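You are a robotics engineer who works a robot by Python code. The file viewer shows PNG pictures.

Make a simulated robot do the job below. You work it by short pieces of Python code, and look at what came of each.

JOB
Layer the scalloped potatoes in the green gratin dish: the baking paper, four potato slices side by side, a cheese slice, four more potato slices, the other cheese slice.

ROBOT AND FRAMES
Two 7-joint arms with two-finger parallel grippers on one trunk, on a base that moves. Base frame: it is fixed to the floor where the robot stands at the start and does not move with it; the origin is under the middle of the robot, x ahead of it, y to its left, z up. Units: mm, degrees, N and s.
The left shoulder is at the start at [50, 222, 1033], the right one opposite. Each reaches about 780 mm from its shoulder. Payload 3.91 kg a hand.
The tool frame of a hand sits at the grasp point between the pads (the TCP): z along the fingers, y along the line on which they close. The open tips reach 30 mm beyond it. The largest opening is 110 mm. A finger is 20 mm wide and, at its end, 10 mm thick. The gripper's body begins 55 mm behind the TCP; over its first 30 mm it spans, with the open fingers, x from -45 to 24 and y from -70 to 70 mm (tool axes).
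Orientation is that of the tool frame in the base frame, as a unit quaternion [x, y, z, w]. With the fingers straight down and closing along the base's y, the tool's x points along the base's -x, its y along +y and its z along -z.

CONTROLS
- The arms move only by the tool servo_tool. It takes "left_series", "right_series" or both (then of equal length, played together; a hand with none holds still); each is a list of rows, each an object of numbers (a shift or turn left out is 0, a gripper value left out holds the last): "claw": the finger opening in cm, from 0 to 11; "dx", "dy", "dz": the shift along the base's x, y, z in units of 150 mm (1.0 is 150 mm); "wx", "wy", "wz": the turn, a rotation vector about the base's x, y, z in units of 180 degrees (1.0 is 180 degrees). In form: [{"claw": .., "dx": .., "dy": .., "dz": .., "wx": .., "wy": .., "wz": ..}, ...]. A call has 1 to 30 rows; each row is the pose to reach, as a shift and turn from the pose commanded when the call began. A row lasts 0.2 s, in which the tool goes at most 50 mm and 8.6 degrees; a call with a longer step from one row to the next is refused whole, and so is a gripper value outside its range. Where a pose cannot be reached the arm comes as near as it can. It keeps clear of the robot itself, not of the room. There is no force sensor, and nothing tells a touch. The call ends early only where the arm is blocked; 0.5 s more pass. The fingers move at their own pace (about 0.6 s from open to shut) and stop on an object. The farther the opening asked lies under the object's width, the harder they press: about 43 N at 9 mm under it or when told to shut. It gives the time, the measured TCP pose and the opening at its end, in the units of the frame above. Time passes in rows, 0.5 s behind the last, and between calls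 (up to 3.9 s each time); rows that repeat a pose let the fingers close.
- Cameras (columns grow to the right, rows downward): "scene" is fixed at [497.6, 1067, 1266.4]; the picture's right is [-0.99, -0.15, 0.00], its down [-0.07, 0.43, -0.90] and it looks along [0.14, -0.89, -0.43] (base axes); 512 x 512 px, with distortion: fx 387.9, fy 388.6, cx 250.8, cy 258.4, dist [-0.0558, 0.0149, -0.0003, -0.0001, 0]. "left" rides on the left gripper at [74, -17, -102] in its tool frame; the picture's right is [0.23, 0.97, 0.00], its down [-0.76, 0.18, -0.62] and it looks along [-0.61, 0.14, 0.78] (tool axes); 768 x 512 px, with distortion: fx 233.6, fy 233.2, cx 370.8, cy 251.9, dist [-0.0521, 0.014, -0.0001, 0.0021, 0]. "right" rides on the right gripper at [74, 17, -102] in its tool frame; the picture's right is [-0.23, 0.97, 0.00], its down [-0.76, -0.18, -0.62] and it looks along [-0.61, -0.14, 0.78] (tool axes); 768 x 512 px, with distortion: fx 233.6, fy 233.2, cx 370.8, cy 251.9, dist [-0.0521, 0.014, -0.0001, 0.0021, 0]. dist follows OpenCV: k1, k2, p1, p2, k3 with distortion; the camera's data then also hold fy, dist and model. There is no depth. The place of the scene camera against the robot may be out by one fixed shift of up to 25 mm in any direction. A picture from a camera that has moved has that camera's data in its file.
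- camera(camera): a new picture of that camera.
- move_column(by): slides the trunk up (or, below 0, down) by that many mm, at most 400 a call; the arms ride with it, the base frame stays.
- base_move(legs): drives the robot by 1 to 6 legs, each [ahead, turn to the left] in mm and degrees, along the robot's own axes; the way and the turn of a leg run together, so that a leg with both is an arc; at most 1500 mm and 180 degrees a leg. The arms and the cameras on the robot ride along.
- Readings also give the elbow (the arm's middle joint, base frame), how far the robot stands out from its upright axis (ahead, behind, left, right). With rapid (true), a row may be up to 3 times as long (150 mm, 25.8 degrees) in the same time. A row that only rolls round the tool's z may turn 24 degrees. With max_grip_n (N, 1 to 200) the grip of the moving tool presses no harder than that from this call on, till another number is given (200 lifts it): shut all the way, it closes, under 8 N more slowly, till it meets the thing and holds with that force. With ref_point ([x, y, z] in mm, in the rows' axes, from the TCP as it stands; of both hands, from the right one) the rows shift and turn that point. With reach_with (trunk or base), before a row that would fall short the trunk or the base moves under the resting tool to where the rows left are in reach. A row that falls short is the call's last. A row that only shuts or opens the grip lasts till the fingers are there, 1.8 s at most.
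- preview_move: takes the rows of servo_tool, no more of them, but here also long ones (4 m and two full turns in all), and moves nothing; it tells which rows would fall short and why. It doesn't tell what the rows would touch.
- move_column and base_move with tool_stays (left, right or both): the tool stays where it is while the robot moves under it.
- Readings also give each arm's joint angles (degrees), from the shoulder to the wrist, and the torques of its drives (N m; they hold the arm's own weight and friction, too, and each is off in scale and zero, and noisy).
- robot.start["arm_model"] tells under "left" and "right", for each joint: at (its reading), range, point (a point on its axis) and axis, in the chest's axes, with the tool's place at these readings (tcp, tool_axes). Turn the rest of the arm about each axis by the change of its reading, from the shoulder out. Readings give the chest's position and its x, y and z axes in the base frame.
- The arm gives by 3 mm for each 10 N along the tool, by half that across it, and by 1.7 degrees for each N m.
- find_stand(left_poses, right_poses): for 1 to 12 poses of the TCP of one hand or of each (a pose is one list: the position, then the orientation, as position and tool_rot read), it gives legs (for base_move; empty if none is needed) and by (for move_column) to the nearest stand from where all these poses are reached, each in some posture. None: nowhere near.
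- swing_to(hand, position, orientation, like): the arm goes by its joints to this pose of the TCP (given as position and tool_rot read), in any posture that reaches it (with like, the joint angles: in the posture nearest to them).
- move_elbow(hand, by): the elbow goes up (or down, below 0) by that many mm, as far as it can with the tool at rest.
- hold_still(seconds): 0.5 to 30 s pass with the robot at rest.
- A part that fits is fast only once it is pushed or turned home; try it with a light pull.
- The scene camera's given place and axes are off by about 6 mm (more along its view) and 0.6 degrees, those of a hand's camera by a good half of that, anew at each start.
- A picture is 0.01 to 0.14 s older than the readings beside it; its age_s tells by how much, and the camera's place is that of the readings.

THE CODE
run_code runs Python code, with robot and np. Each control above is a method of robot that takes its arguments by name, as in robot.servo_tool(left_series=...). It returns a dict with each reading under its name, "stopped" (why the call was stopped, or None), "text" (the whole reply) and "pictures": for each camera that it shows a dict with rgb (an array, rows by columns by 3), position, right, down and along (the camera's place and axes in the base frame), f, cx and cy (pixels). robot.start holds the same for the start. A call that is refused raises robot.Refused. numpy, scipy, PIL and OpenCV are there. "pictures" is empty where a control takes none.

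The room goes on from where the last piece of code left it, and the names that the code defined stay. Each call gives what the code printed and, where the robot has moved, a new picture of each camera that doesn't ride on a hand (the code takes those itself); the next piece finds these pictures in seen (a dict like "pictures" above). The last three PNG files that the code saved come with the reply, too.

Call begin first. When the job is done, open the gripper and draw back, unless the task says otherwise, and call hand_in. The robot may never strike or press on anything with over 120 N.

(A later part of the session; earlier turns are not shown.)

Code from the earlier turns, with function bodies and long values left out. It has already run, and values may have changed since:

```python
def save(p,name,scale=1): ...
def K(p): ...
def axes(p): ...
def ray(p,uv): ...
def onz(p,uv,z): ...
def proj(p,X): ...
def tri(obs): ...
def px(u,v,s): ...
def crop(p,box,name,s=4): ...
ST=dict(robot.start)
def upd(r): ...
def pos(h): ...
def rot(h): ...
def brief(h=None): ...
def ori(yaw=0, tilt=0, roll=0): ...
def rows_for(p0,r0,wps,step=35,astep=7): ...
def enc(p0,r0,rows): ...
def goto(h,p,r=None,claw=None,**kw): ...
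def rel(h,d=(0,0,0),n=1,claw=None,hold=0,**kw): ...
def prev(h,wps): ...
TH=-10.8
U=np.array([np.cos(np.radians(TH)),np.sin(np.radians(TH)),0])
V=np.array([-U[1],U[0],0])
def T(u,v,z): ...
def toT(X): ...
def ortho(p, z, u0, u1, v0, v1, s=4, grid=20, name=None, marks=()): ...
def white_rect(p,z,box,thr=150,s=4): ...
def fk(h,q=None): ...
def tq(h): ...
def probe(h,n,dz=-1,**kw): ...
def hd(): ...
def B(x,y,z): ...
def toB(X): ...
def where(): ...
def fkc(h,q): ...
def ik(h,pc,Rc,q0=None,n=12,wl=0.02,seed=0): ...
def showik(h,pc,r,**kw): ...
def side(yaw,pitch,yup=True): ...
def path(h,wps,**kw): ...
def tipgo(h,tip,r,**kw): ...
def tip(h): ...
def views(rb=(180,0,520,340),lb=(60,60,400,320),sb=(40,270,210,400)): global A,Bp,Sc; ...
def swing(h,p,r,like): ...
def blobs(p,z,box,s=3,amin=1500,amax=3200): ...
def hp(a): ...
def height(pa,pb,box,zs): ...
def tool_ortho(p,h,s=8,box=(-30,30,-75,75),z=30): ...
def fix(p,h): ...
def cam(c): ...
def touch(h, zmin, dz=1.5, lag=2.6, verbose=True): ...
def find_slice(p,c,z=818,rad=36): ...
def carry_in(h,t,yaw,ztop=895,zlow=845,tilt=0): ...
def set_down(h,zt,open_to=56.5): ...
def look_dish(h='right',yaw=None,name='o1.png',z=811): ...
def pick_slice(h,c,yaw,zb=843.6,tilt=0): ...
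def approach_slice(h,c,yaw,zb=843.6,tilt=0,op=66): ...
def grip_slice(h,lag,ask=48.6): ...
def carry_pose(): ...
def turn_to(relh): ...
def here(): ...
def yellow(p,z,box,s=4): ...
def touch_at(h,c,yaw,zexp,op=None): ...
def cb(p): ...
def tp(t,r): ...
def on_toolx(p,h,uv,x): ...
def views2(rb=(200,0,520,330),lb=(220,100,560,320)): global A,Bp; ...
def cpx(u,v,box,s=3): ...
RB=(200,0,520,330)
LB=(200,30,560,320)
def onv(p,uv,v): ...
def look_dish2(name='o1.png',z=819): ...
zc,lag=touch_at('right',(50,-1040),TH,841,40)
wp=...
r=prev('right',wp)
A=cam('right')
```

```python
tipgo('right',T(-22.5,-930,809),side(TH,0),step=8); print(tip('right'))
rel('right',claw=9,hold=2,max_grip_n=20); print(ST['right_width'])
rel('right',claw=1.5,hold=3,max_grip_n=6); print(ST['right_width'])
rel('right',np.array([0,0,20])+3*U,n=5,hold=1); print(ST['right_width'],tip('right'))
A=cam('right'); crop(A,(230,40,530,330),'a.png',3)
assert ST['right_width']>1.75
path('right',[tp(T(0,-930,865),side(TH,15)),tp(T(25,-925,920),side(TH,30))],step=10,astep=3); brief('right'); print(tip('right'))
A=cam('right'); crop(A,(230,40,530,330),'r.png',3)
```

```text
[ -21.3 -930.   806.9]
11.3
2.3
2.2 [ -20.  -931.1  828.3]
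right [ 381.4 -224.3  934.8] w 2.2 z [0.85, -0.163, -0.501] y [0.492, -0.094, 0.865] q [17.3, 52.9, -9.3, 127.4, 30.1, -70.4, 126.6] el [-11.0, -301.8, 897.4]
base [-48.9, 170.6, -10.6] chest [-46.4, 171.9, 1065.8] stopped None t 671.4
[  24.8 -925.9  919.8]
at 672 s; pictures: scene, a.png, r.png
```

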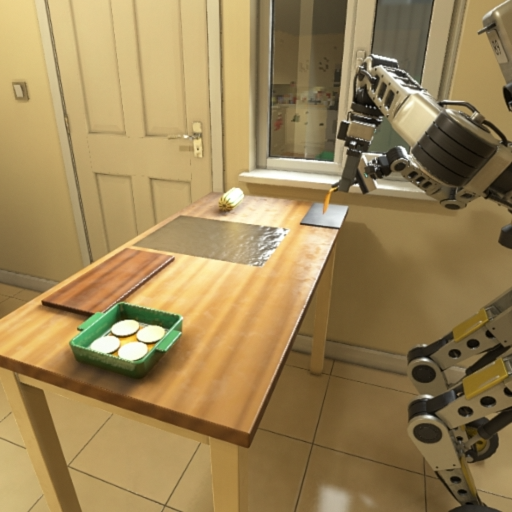

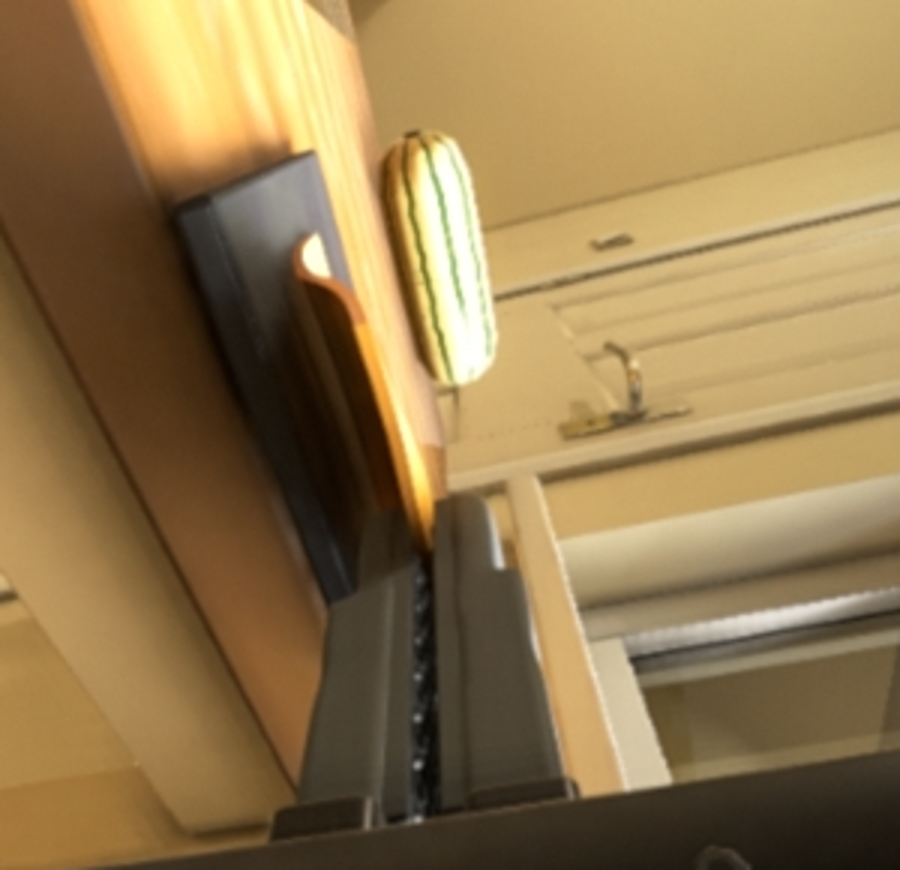

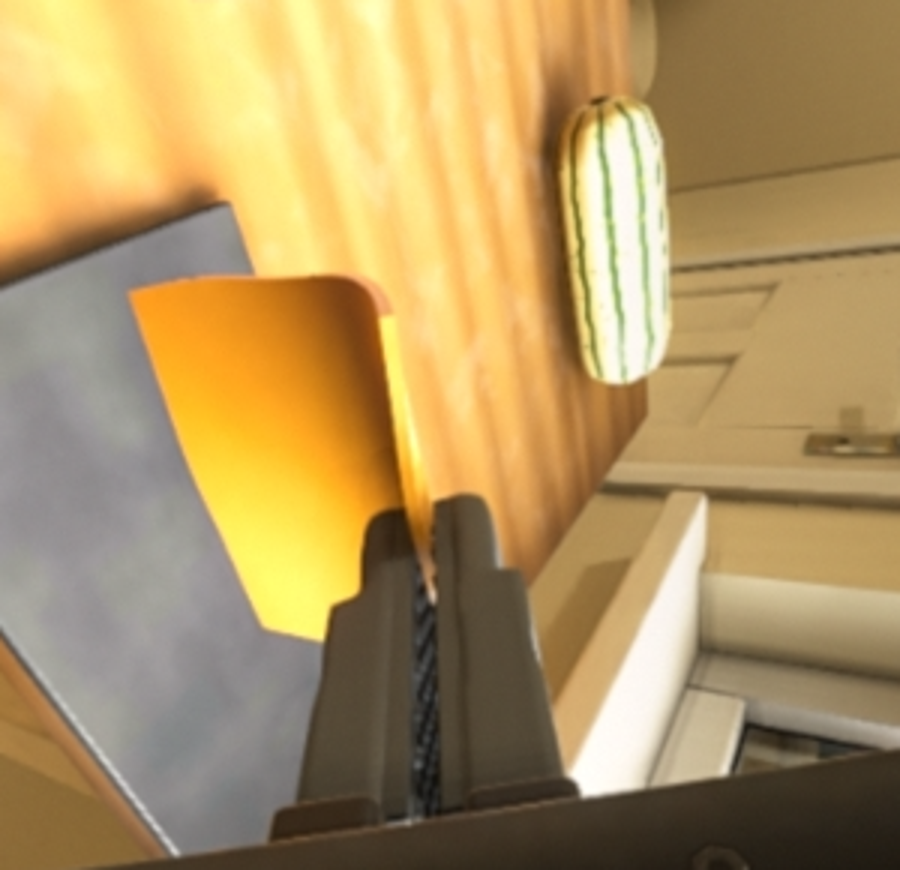

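```python
goto('right',B(520,-140,1000),side(hd(),35),step=15,astep=3); where()
upd(robot.base_move(legs=[[float(-362-here()[0]),0],[0,90]])); where(); print(ST['right_width'])
upd(robot.base_move(legs=[[0,turn_to(90)],[float(-20-here()[1]),0],[0,-90]])); where()
upd(robot.base_move(legs=[[0,turn_to(0)],[float(-315-here()[0]),0]])); where()
prev('right',[tp(T(290,-106,930),side(TH,40)),tp(T(290,-106,880),side(TH,45)),tp(T(232,-106,835),side(TH,50))])
path('left',[(T(200,170,1000),ori(TH-45,15)),(T(270,130,930),ori(TH-90,20)),(T(280,60,930),ori(TH-90,38))]); brief('left')
path('right',[tp(T(288,-106.5,933),side(TH,42))],step=12,astep=3); print(tip('right')); brief('right')
upd(robot.hold_still(seconds=1.5)); views2(lb=LB)
```

```text
robot T [-497.8 -618.6] rel heading 0.2 out [551.0, 293.0, 447.0, 397.0] stopped None chest 1065.9
robot T [-364.9 -616.2] rel heading 89.6 out [550.0, 293.0, 447.0, 401.0] stopped None chest 1064.5
2.2
robot T [-362.2  -20.6] rel heading 1.8 out [550.0, 293.0, 447.0, 400.0] stopped None chest 1064.7
robot T [-318.   -15.2] rel heading -0.1 out [550.0, 293.0, 447.0, 400.0] stopped None chest 1064.9
every row is in reach
left [841.7 692.5 931.5] w 109.8 z [-0.113, -0.608, -0.786] y [0.982, -0.187, 0.004] q [84.5, 21.6, -73.2, 51.6, 110.2, -79.8, -62.4] el [630.6, 971.9, 1043.8]
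base [241.0, 729.7, -10.9] chest [242.9, 725.1, 1065.4] stopped None t 696.2
[ 286.5 -104.6  931.9]
right [795.9 532.6 951.9] w 2.2 z [0.732, -0.135, -0.668] y [0.657, -0.123, 0.744] q [55.7, 13.5, -41.1, 99.1, 15.4, -95.7, 132.2] el [485.4, 397.2, 911.8]
base [241.0, 729.7, -10.9] chest [242.8, 725.1, 1065.4] stopped None t 698.7
at 701 s; pictures: scene, r.png, l.png
```

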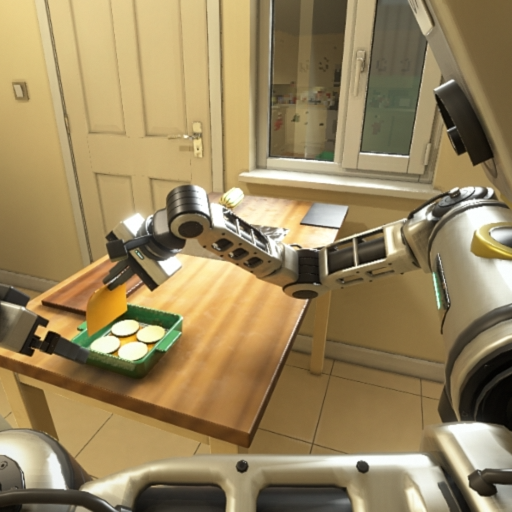

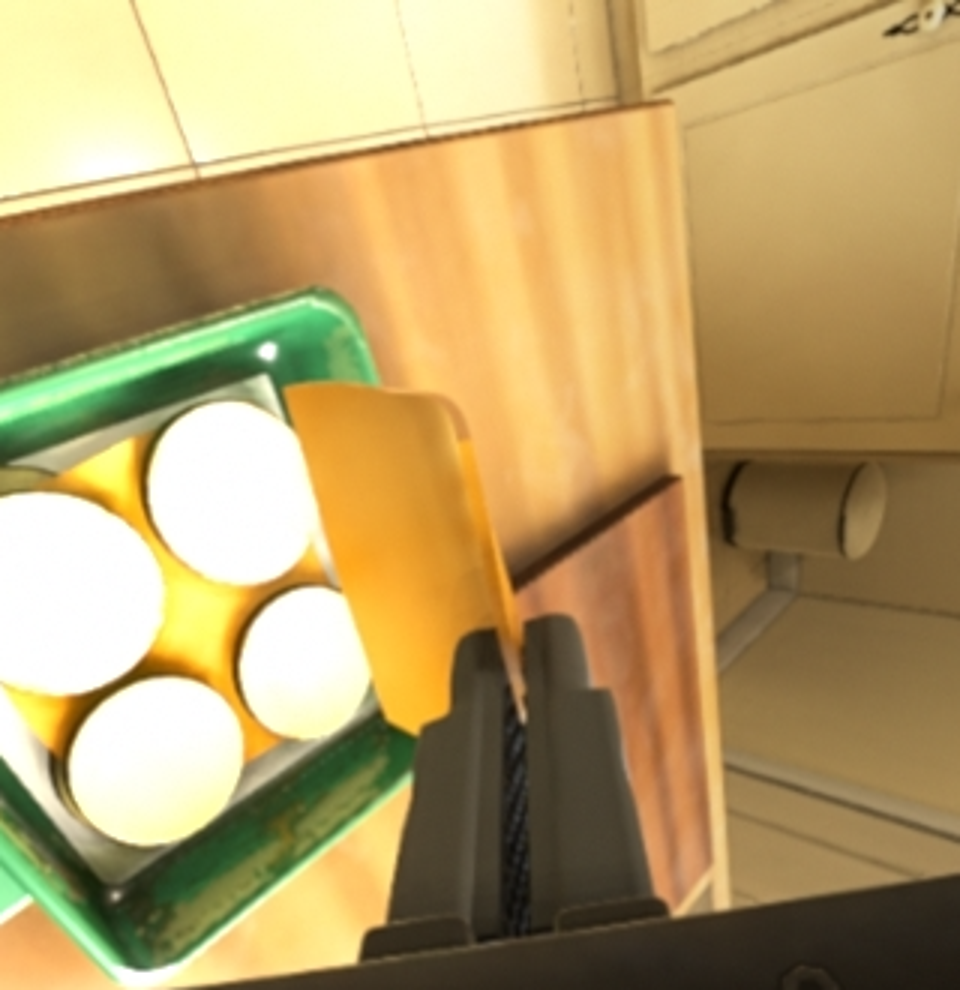

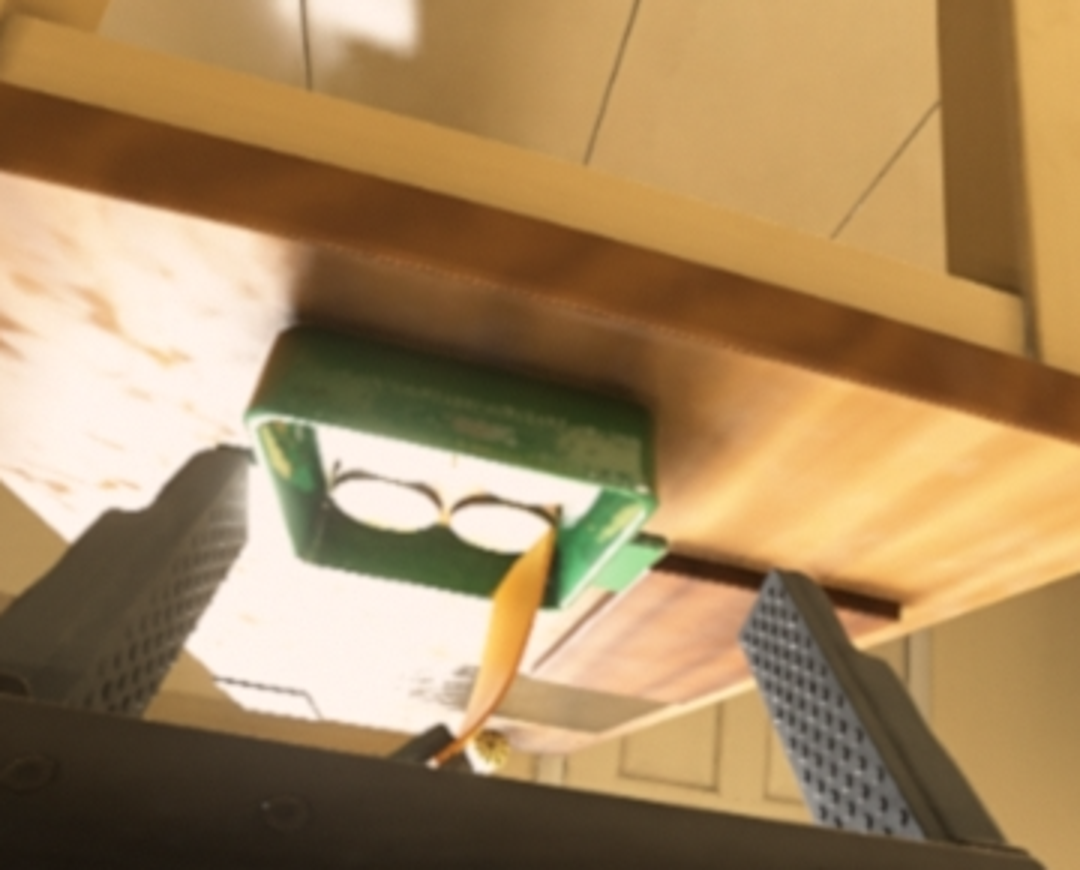

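```python
dz=7.5; vv=-106.8
path('right',[tp(T(303,vv,915+dz),side(TH,42))],step=6)
upd(robot.hold_still(seconds=1.5))
path('right',[tp(T(303,vv,893+dz),side(TH,42)),tp(T(291,vv,888+dz),side(TH,42)),tp(T(277,vv,880+dz),side(TH,42))],step=4); print(tip('right'))
views2(lb=LB)
```

```text
[ 276.8 -107.8  885.9]
at 708 s; pictures: scene, r.png, l.png
```

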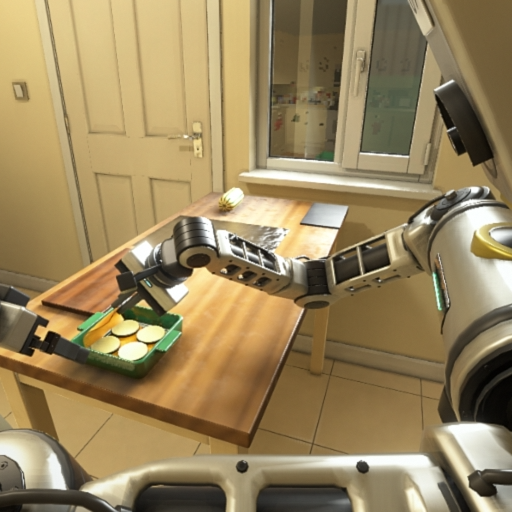

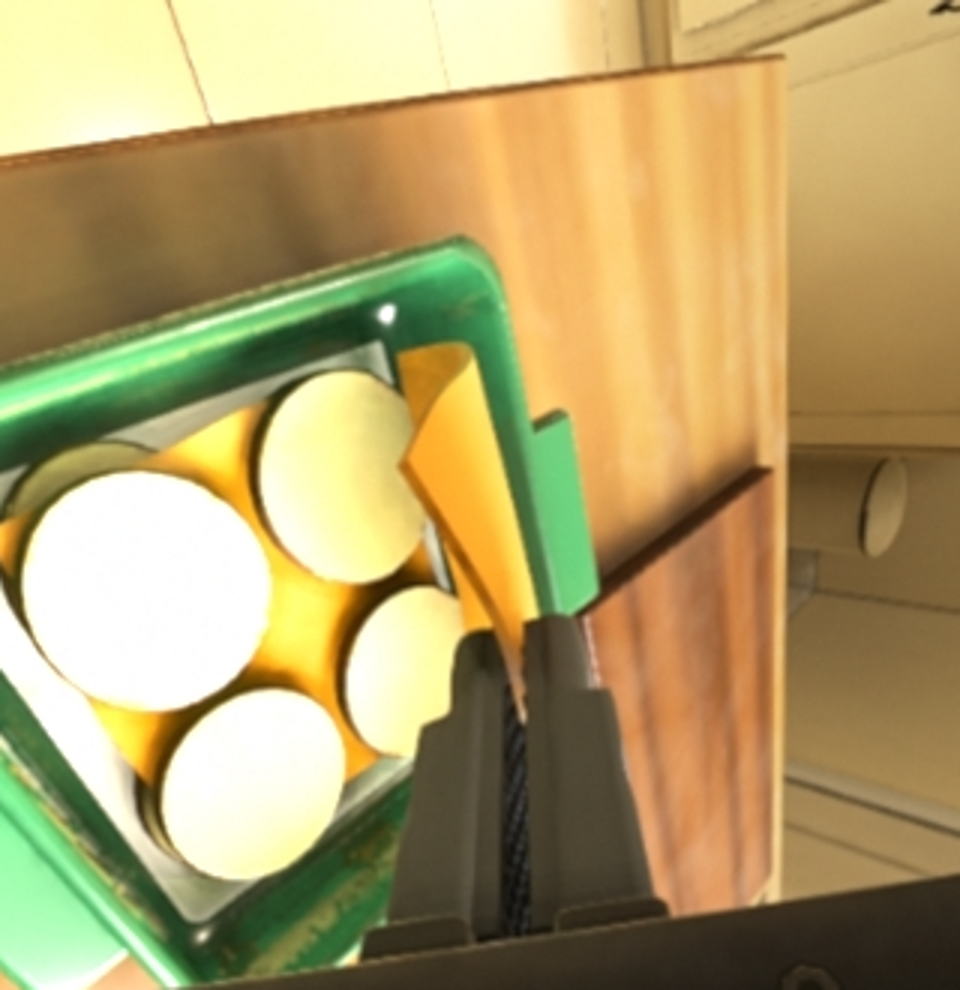

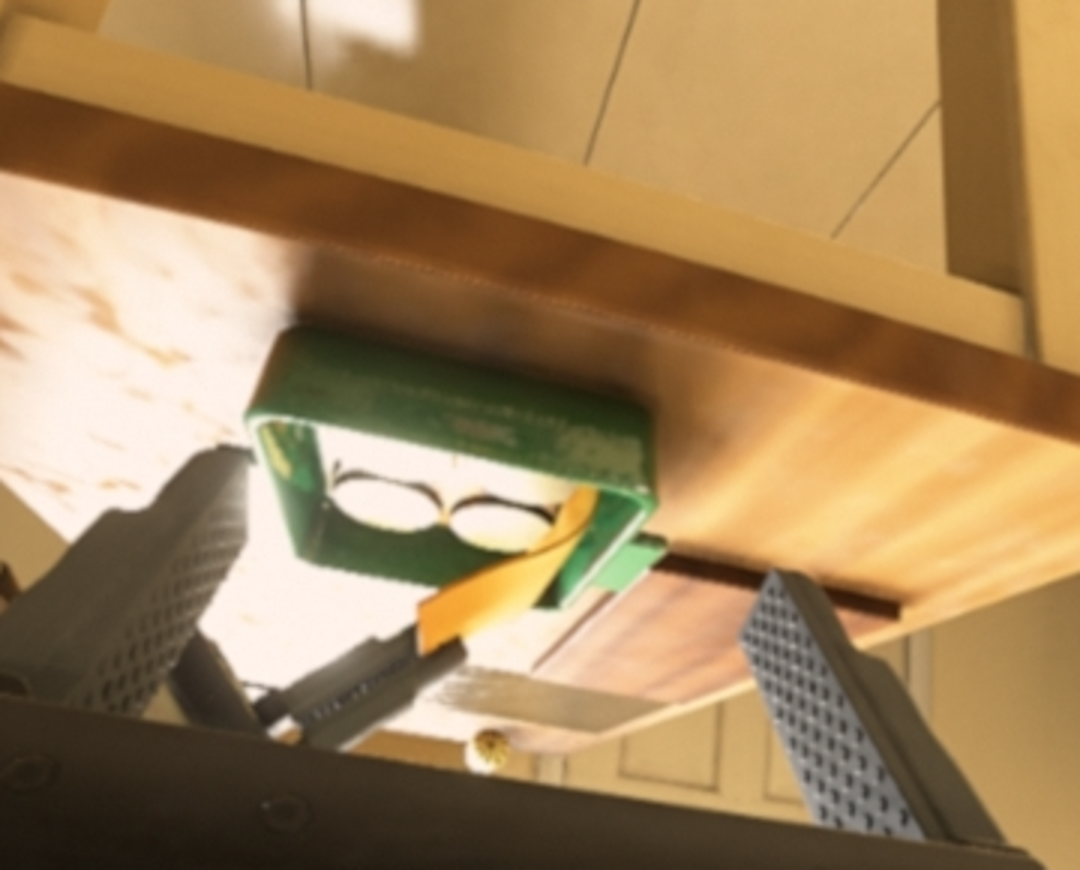

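```python
path('right',[tp(T(260,vv,879),side(TH,43))],step=3); rel('right',hold=2); print(tip('right'))
views2(lb=LB)
```

```text
[ 261.2 -105.7  880.1]
at 711 s; pictures: scene, r.png, l.png
```

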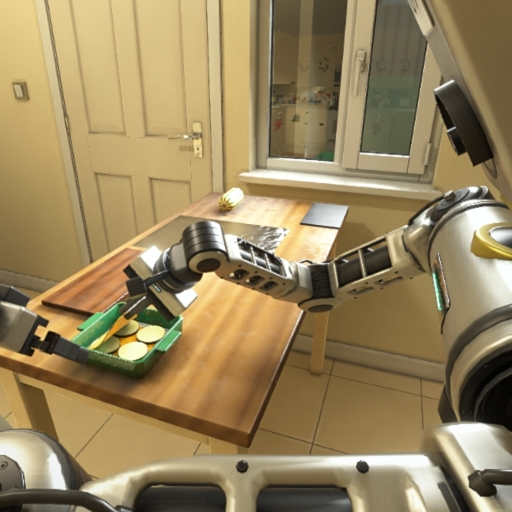

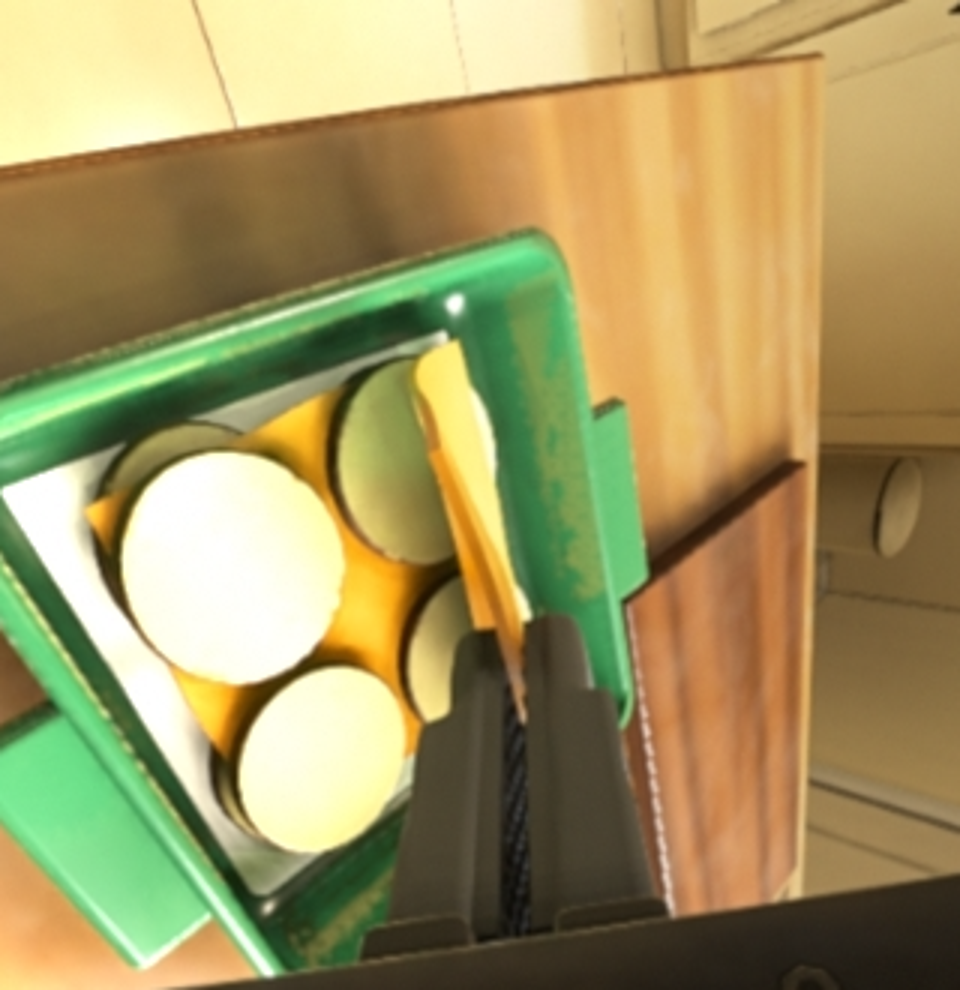

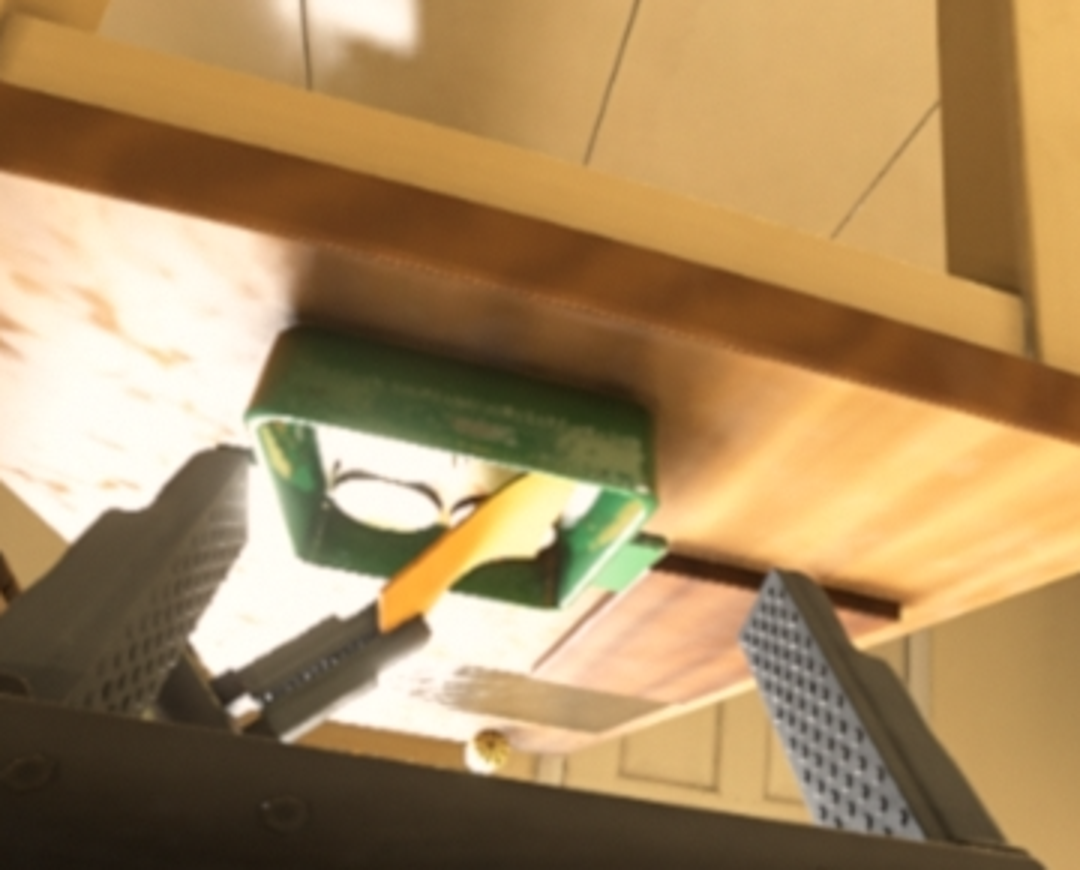

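```python
path('right',[tp(T(248,vv,860),side(TH,45)),tp(T(240,vv,846),side(TH,47)),tp(T(237,vv,837),side(TH,48))],step=4); print(tip('right'))
views2(lb=LB); ortho(A,822.5,180,350,-195,-25,s=5,name='o1.png')
```

```text
[ 236.  -105.5  836.7]
at 714 s; pictures: scene, r.png, l.png, o1.png
```

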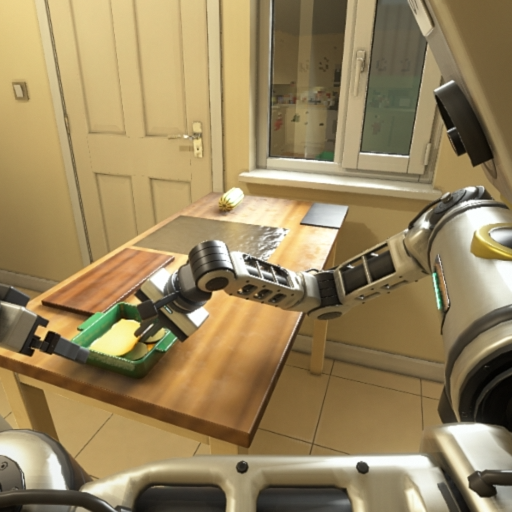

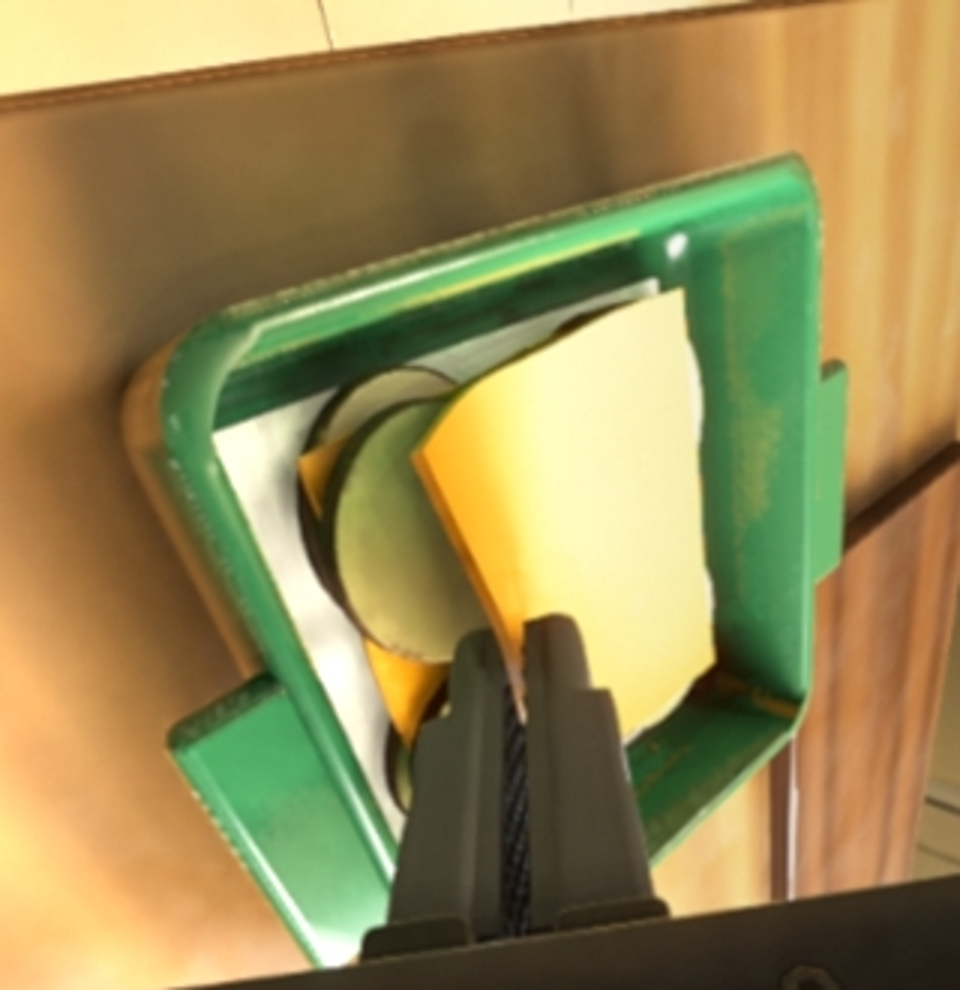

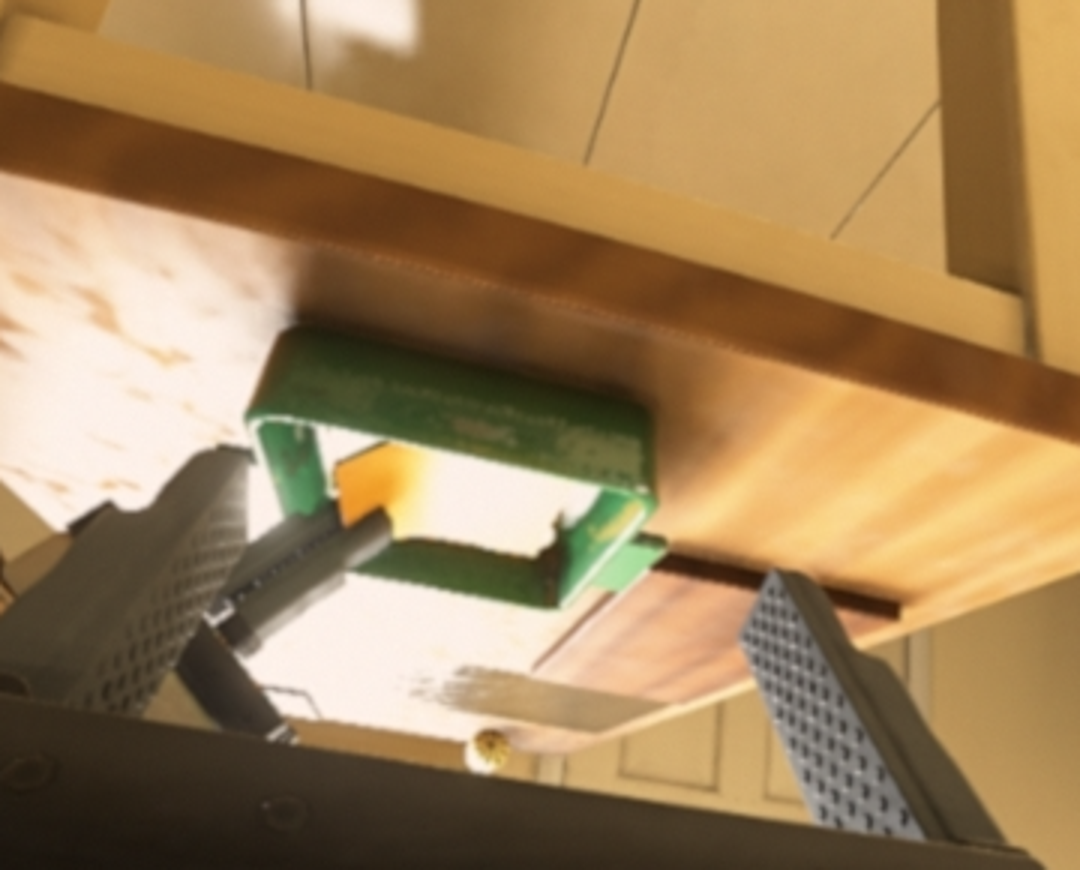

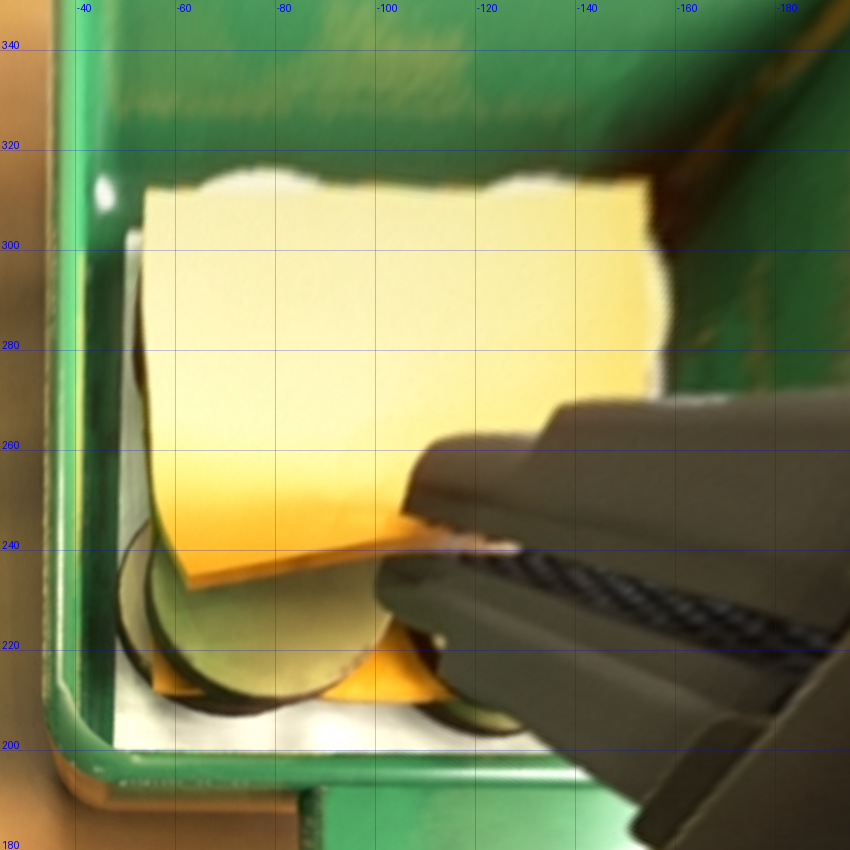

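```python
rel('right',claw=10,hold=2,max_grip_n=20); print(ST['right_width'])
zt=rot('right').as_matrix()[:,2]
rel('right',-24*zt,n=8,hold=2); print(tip('right'))
A=cam('right'); crop(A,RB,'r.png',3)
rel('right',-25*zt+np.array([0,0,20]),n=3)
goto('right',B(480,-300,1050),side(hd(),35),claw=104)
path('left',[(T(230,60,960),ori(TH-60,15)),(T(245,-100,930),ori(TH,0))]); brief('left')
A=cam('left'); ortho(A,822.5,180,350,-195,-25,s=5,name='o1.png'); crop(A,(240,20,560,300),'l.png',4)
```

```text
12.0
[ 220.2 -105.5  855.6]
WARN off by [-1.5 11.  -1. ] clock: 723.9
left_position: [776.4, 551.9, 929.0]
left_tool_rot: [0.121, 0.993, -0.008, 0.005]
left_width: 109.8
left_joint angles: [95.9, -22.9, -89.0, 14.2, 92.8, -94.0, 34.1]
left_joint torques: [14.94, 0.83, 2.27, -0.3, -0.03, 0.0, 0.02]
left_elbow: [566.4, 753.8, 1094.6]
left hand out of reach,
left [776.4 551.9 929. ] w 109.8 z [0.008, -0.017, -1.0] y [0.24, 0.971, -0.015] q [95.9, -22.9, -89.0, 14.2, 92.8, -94.0, 34.1] el [566.4, 753.8, 1094.6]
base [241.0, 729.7, -10.9] chest [243.2, 727.2, 1067.3] stopped None t 723.9
at 724 s; pictures: scene, r.png, o1.png, l.png
```

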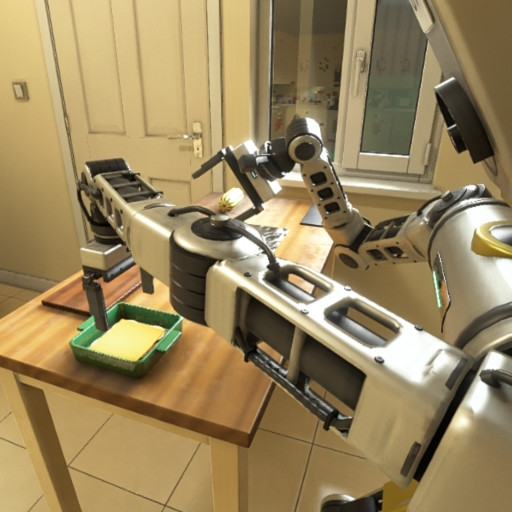

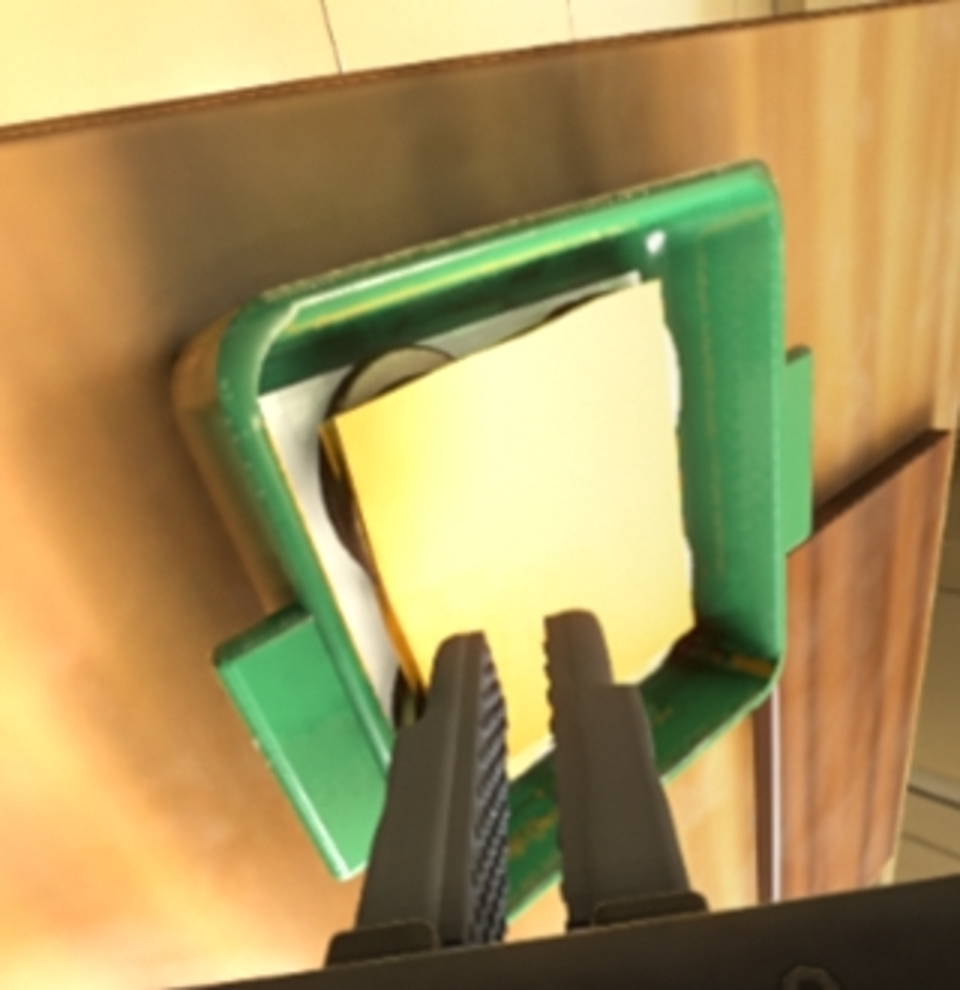

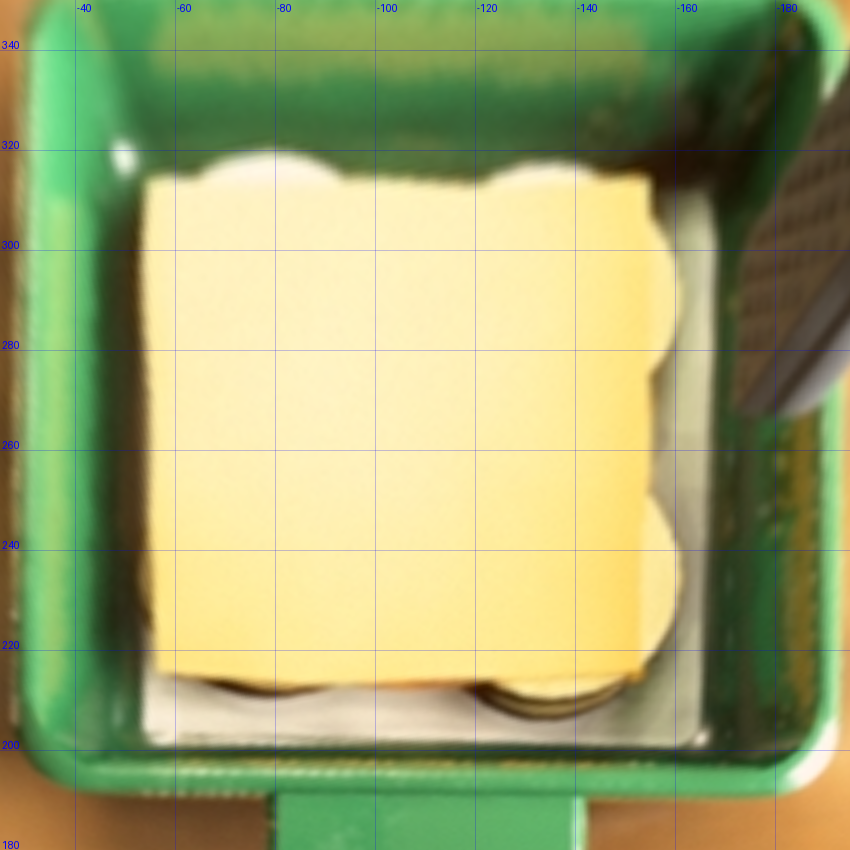

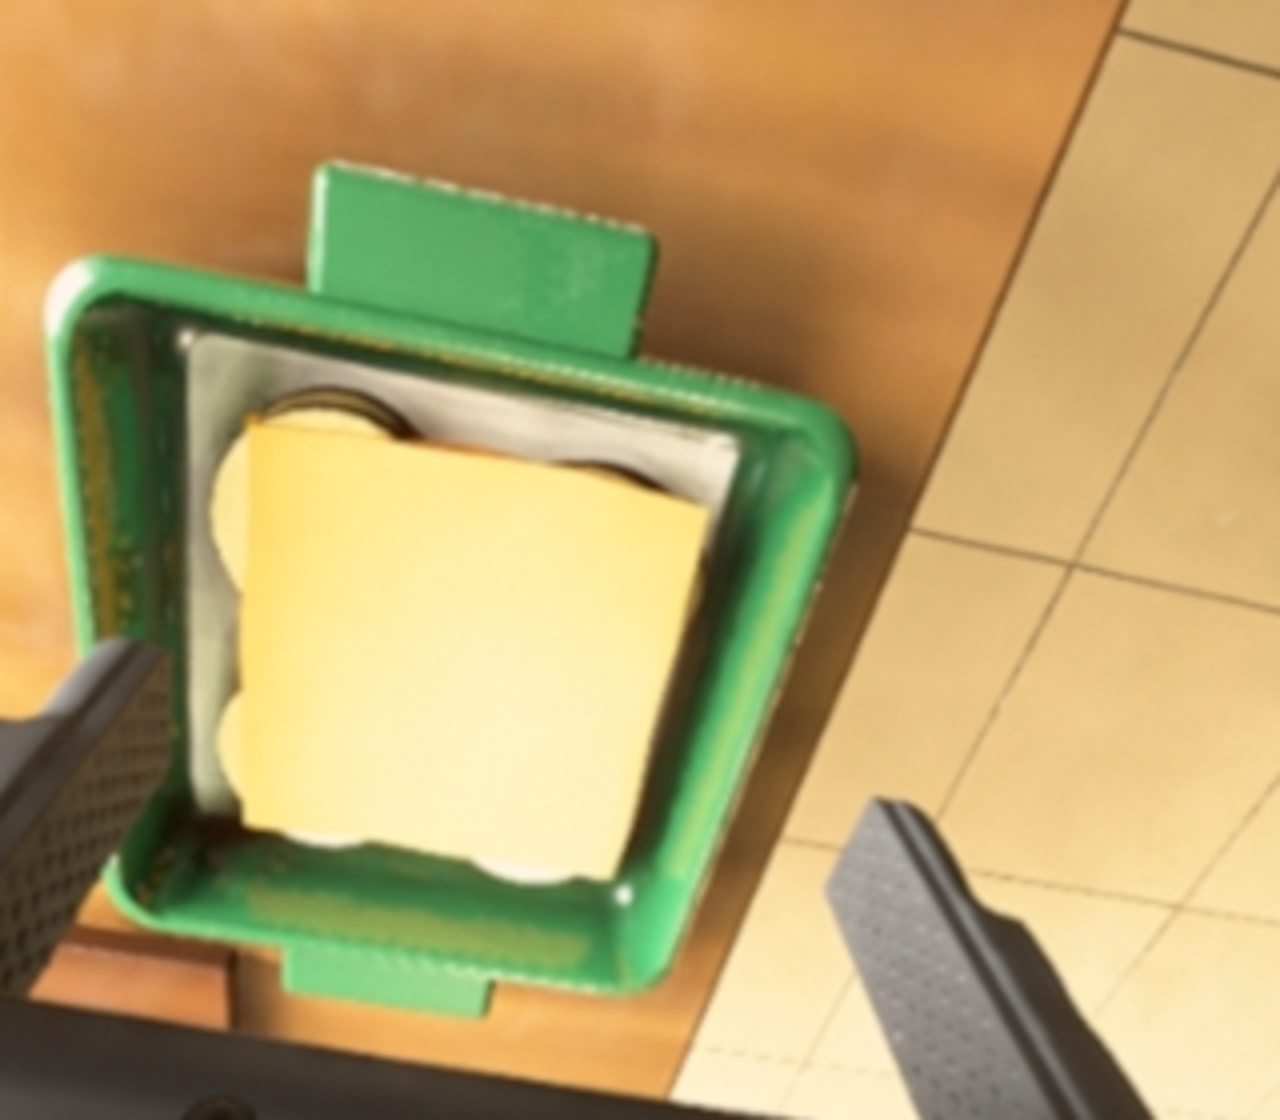

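```python
path('left',[(T(200,0,980),ori(TH))]); 
goto('left',B(430,135,1080),ori(hd(),10)); brief('left')
upd(robot.base_move(legs=[[float(-362-here()[0]),0]])); where()
swing('right',B(440,-170,1020),ori(hd()),[108,40,-88,92,105,-103,55]); where()
assert rot('right').as_matrix()[2,2]<-0.99
upd(robot.base_move(legs=[[0,turn_to(-90)]])); where()
upd(robot.base_move(legs=[[0,turn_to(-90)],[float(here()[1]+610),0],[0,90]])); where()
goto('right',T(40,-975,940),ori(TH),claw=104); print(toT(ST['right_elbow']),ST['stands out'])
A=cam('right'); ortho(A,808,-40,230,-1140,-820,s=3,name='o1.png')
```

```text
left [ 688.1  778.2 1080.9] w 109.8 z [0.171, -0.032, -0.985] y [0.182, 0.983, -0.0] q [114.7, 36.0, -82.3, 99.6, 104.6, -103.8, 66.2] el [586.3, 1048.1, 1170.0]
base [241.0, 729.7, -10.9] chest [243.1, 726.7, 1063.9] stopped None t 727.0
robot T [-359.5  -15.8] rel heading 0.1 out [537.0, 293.0, 444.0, 503.0] stopped None chest 1063.7
right [ 600.4  488.5 1020. ] w 104.3 z [-0.002, -0.004, -1.0] y [0.181, 0.983, -0.004] q [106.7, 39.6, -84.8, 96.4, 105.1, -104.2, 59.0] el [401.5, 290.9, 1137.6]
base [199.7, 736.9, -10.7] chest [200.5, 733.9, 1062.6] stopped None t 730.9
robot T [-359.7  -15.8] rel heading 0.1 out [486.0, 293.0, 444.0, 460.0] stopped None chest 1062.6
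robot T [-356.9  -20.8] rel heading -89.0 out [486.0, 293.0, 444.0, 461.0] stopped None chest 1062.6
robot T [-367.2 -609.2] rel heading -1.8 out [486.0, 293.0, 444.0, 460.0] stopped None chest 1061.8
[ -210.7 -1112.2  1078.3] [461.0, 293.0, 444.0, 558.0]
at 744 s; pictures: scene, o1.png
```

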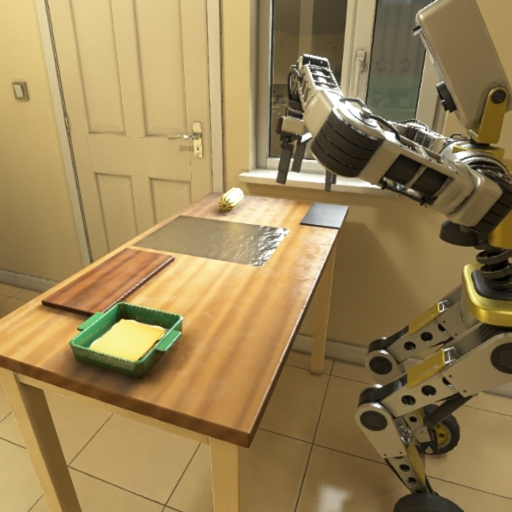

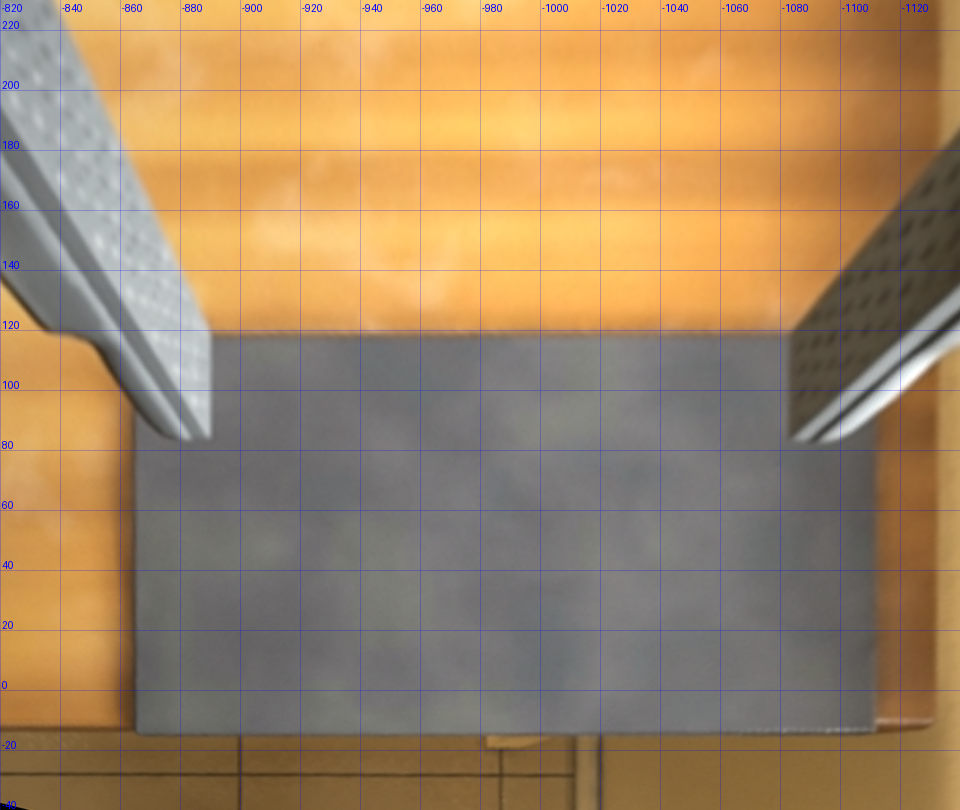

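```python
goto('right',T(-36,-988,880),ori(TH),step=20)
goto('right',T(-36,-988,845),ori(TH),step=10)
goto('right',T(-36,-988,833.8),ori(TH),step=4); print(toT(pos('right')),toT(ST['right_elbow']),ST['stands out'])
assert pos('right')[2]>832
goto('right',T(-5,-986,833.8),ori(TH-1),step=3); print(toT(pos('right')))
goto('right',T(59,-978.5,833.3),ori(TH-4.3),step=4); print(toT(pos('right')))
rel('right',-5*U); rel('right',(0,0,40),n=3)
goto('right',T(110,-960,960),ori(TH),claw=110)
A=cam('right'); ortho(A,808,-30,230,-1140,-820,s=3,name='o1.png',marks=[(210.5,-865.5),(78,-856.5),(60,-1102),(192,-1112)])
```

```text
[ -36.6 -987.6  830.8] [ -284.1 -1130.8  1058.2] [461.0, 293.0, 444.0, 579.0]
Traceback (most recent call last):
  File "code109", line 5, in <module>
    assert pos('right')[2]>832
           ^^^^^^^^^^^^^^^^^^^
AssertionError
at 749 s; pictures: scene
```

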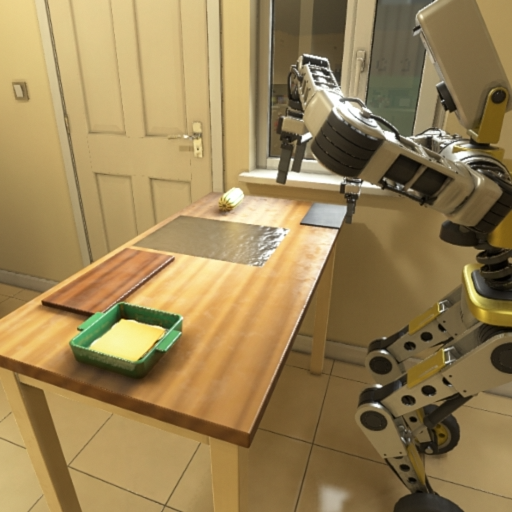

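```python
rel('right',(0,0,3),hold=1); print(toT(pos('right')))
assert 832<pos('right')[2]<836
z=pos('right')[2]
goto('right',T(-5,-986,z),ori(TH-1),step=3); print(toT(pos('right')))
A=cam('right'); ortho(A,808,-30,230,-1140,-820,s=3,name='o1.png')
```

```text
[ -37.1 -988.4  835.7]
[  -5.  -985.9  835.5]
at 752 s; pictures: scene, o1.png
```

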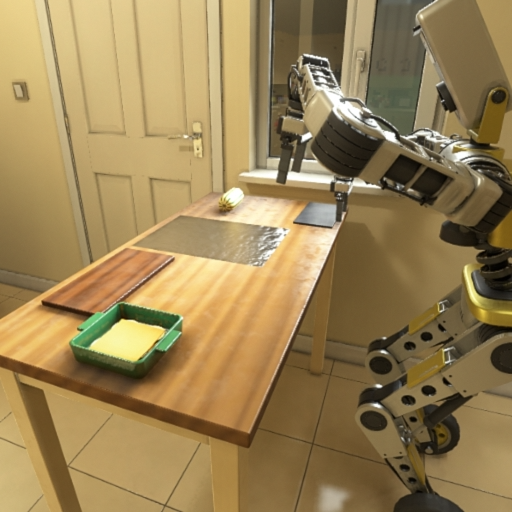

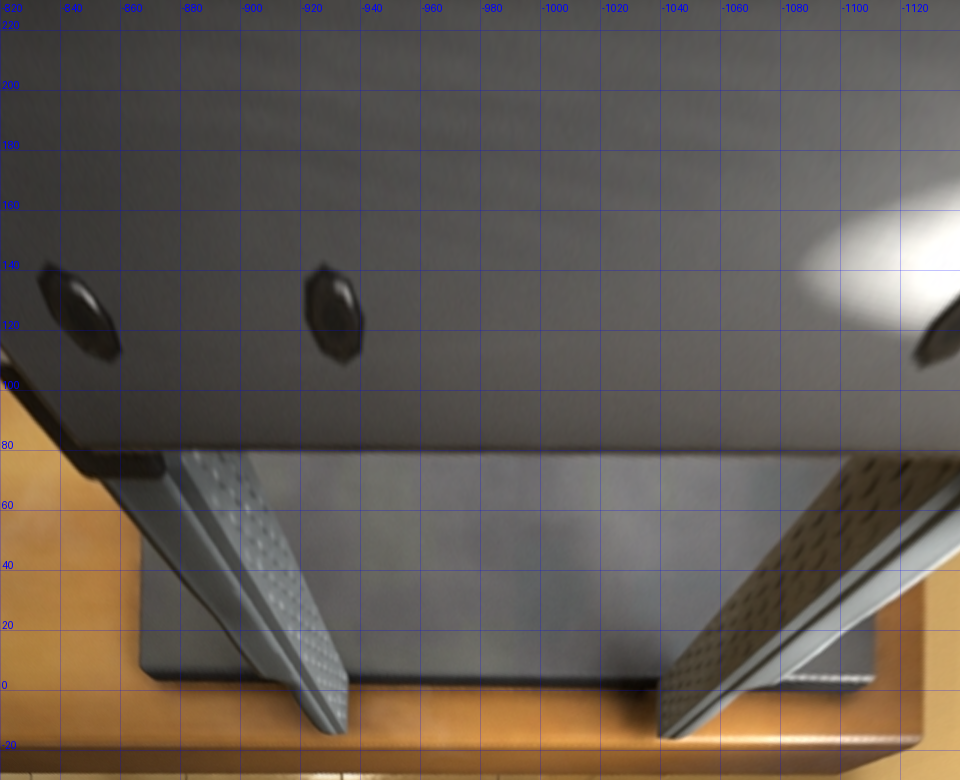

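```python
goto('right',T(59,-978.5,833.8),ori(TH-4.3),step=4); print(toT(pos('right')))
rel('right',-5*U); rel('right',(0,0,40),n=3)
goto('right',T(130,-960,960),ori(TH),claw=110)
A=cam('right'); ortho(A,808,-30,230,-1140,-820,s=3,name='o1.png',marks=[(210.5,-865.5),(78,-856.5),(60,-1102),(192,-1112)])
```

```text
[  59.2 -978.3  833.6]
at 758 s; pictures: scene, o1.png
```

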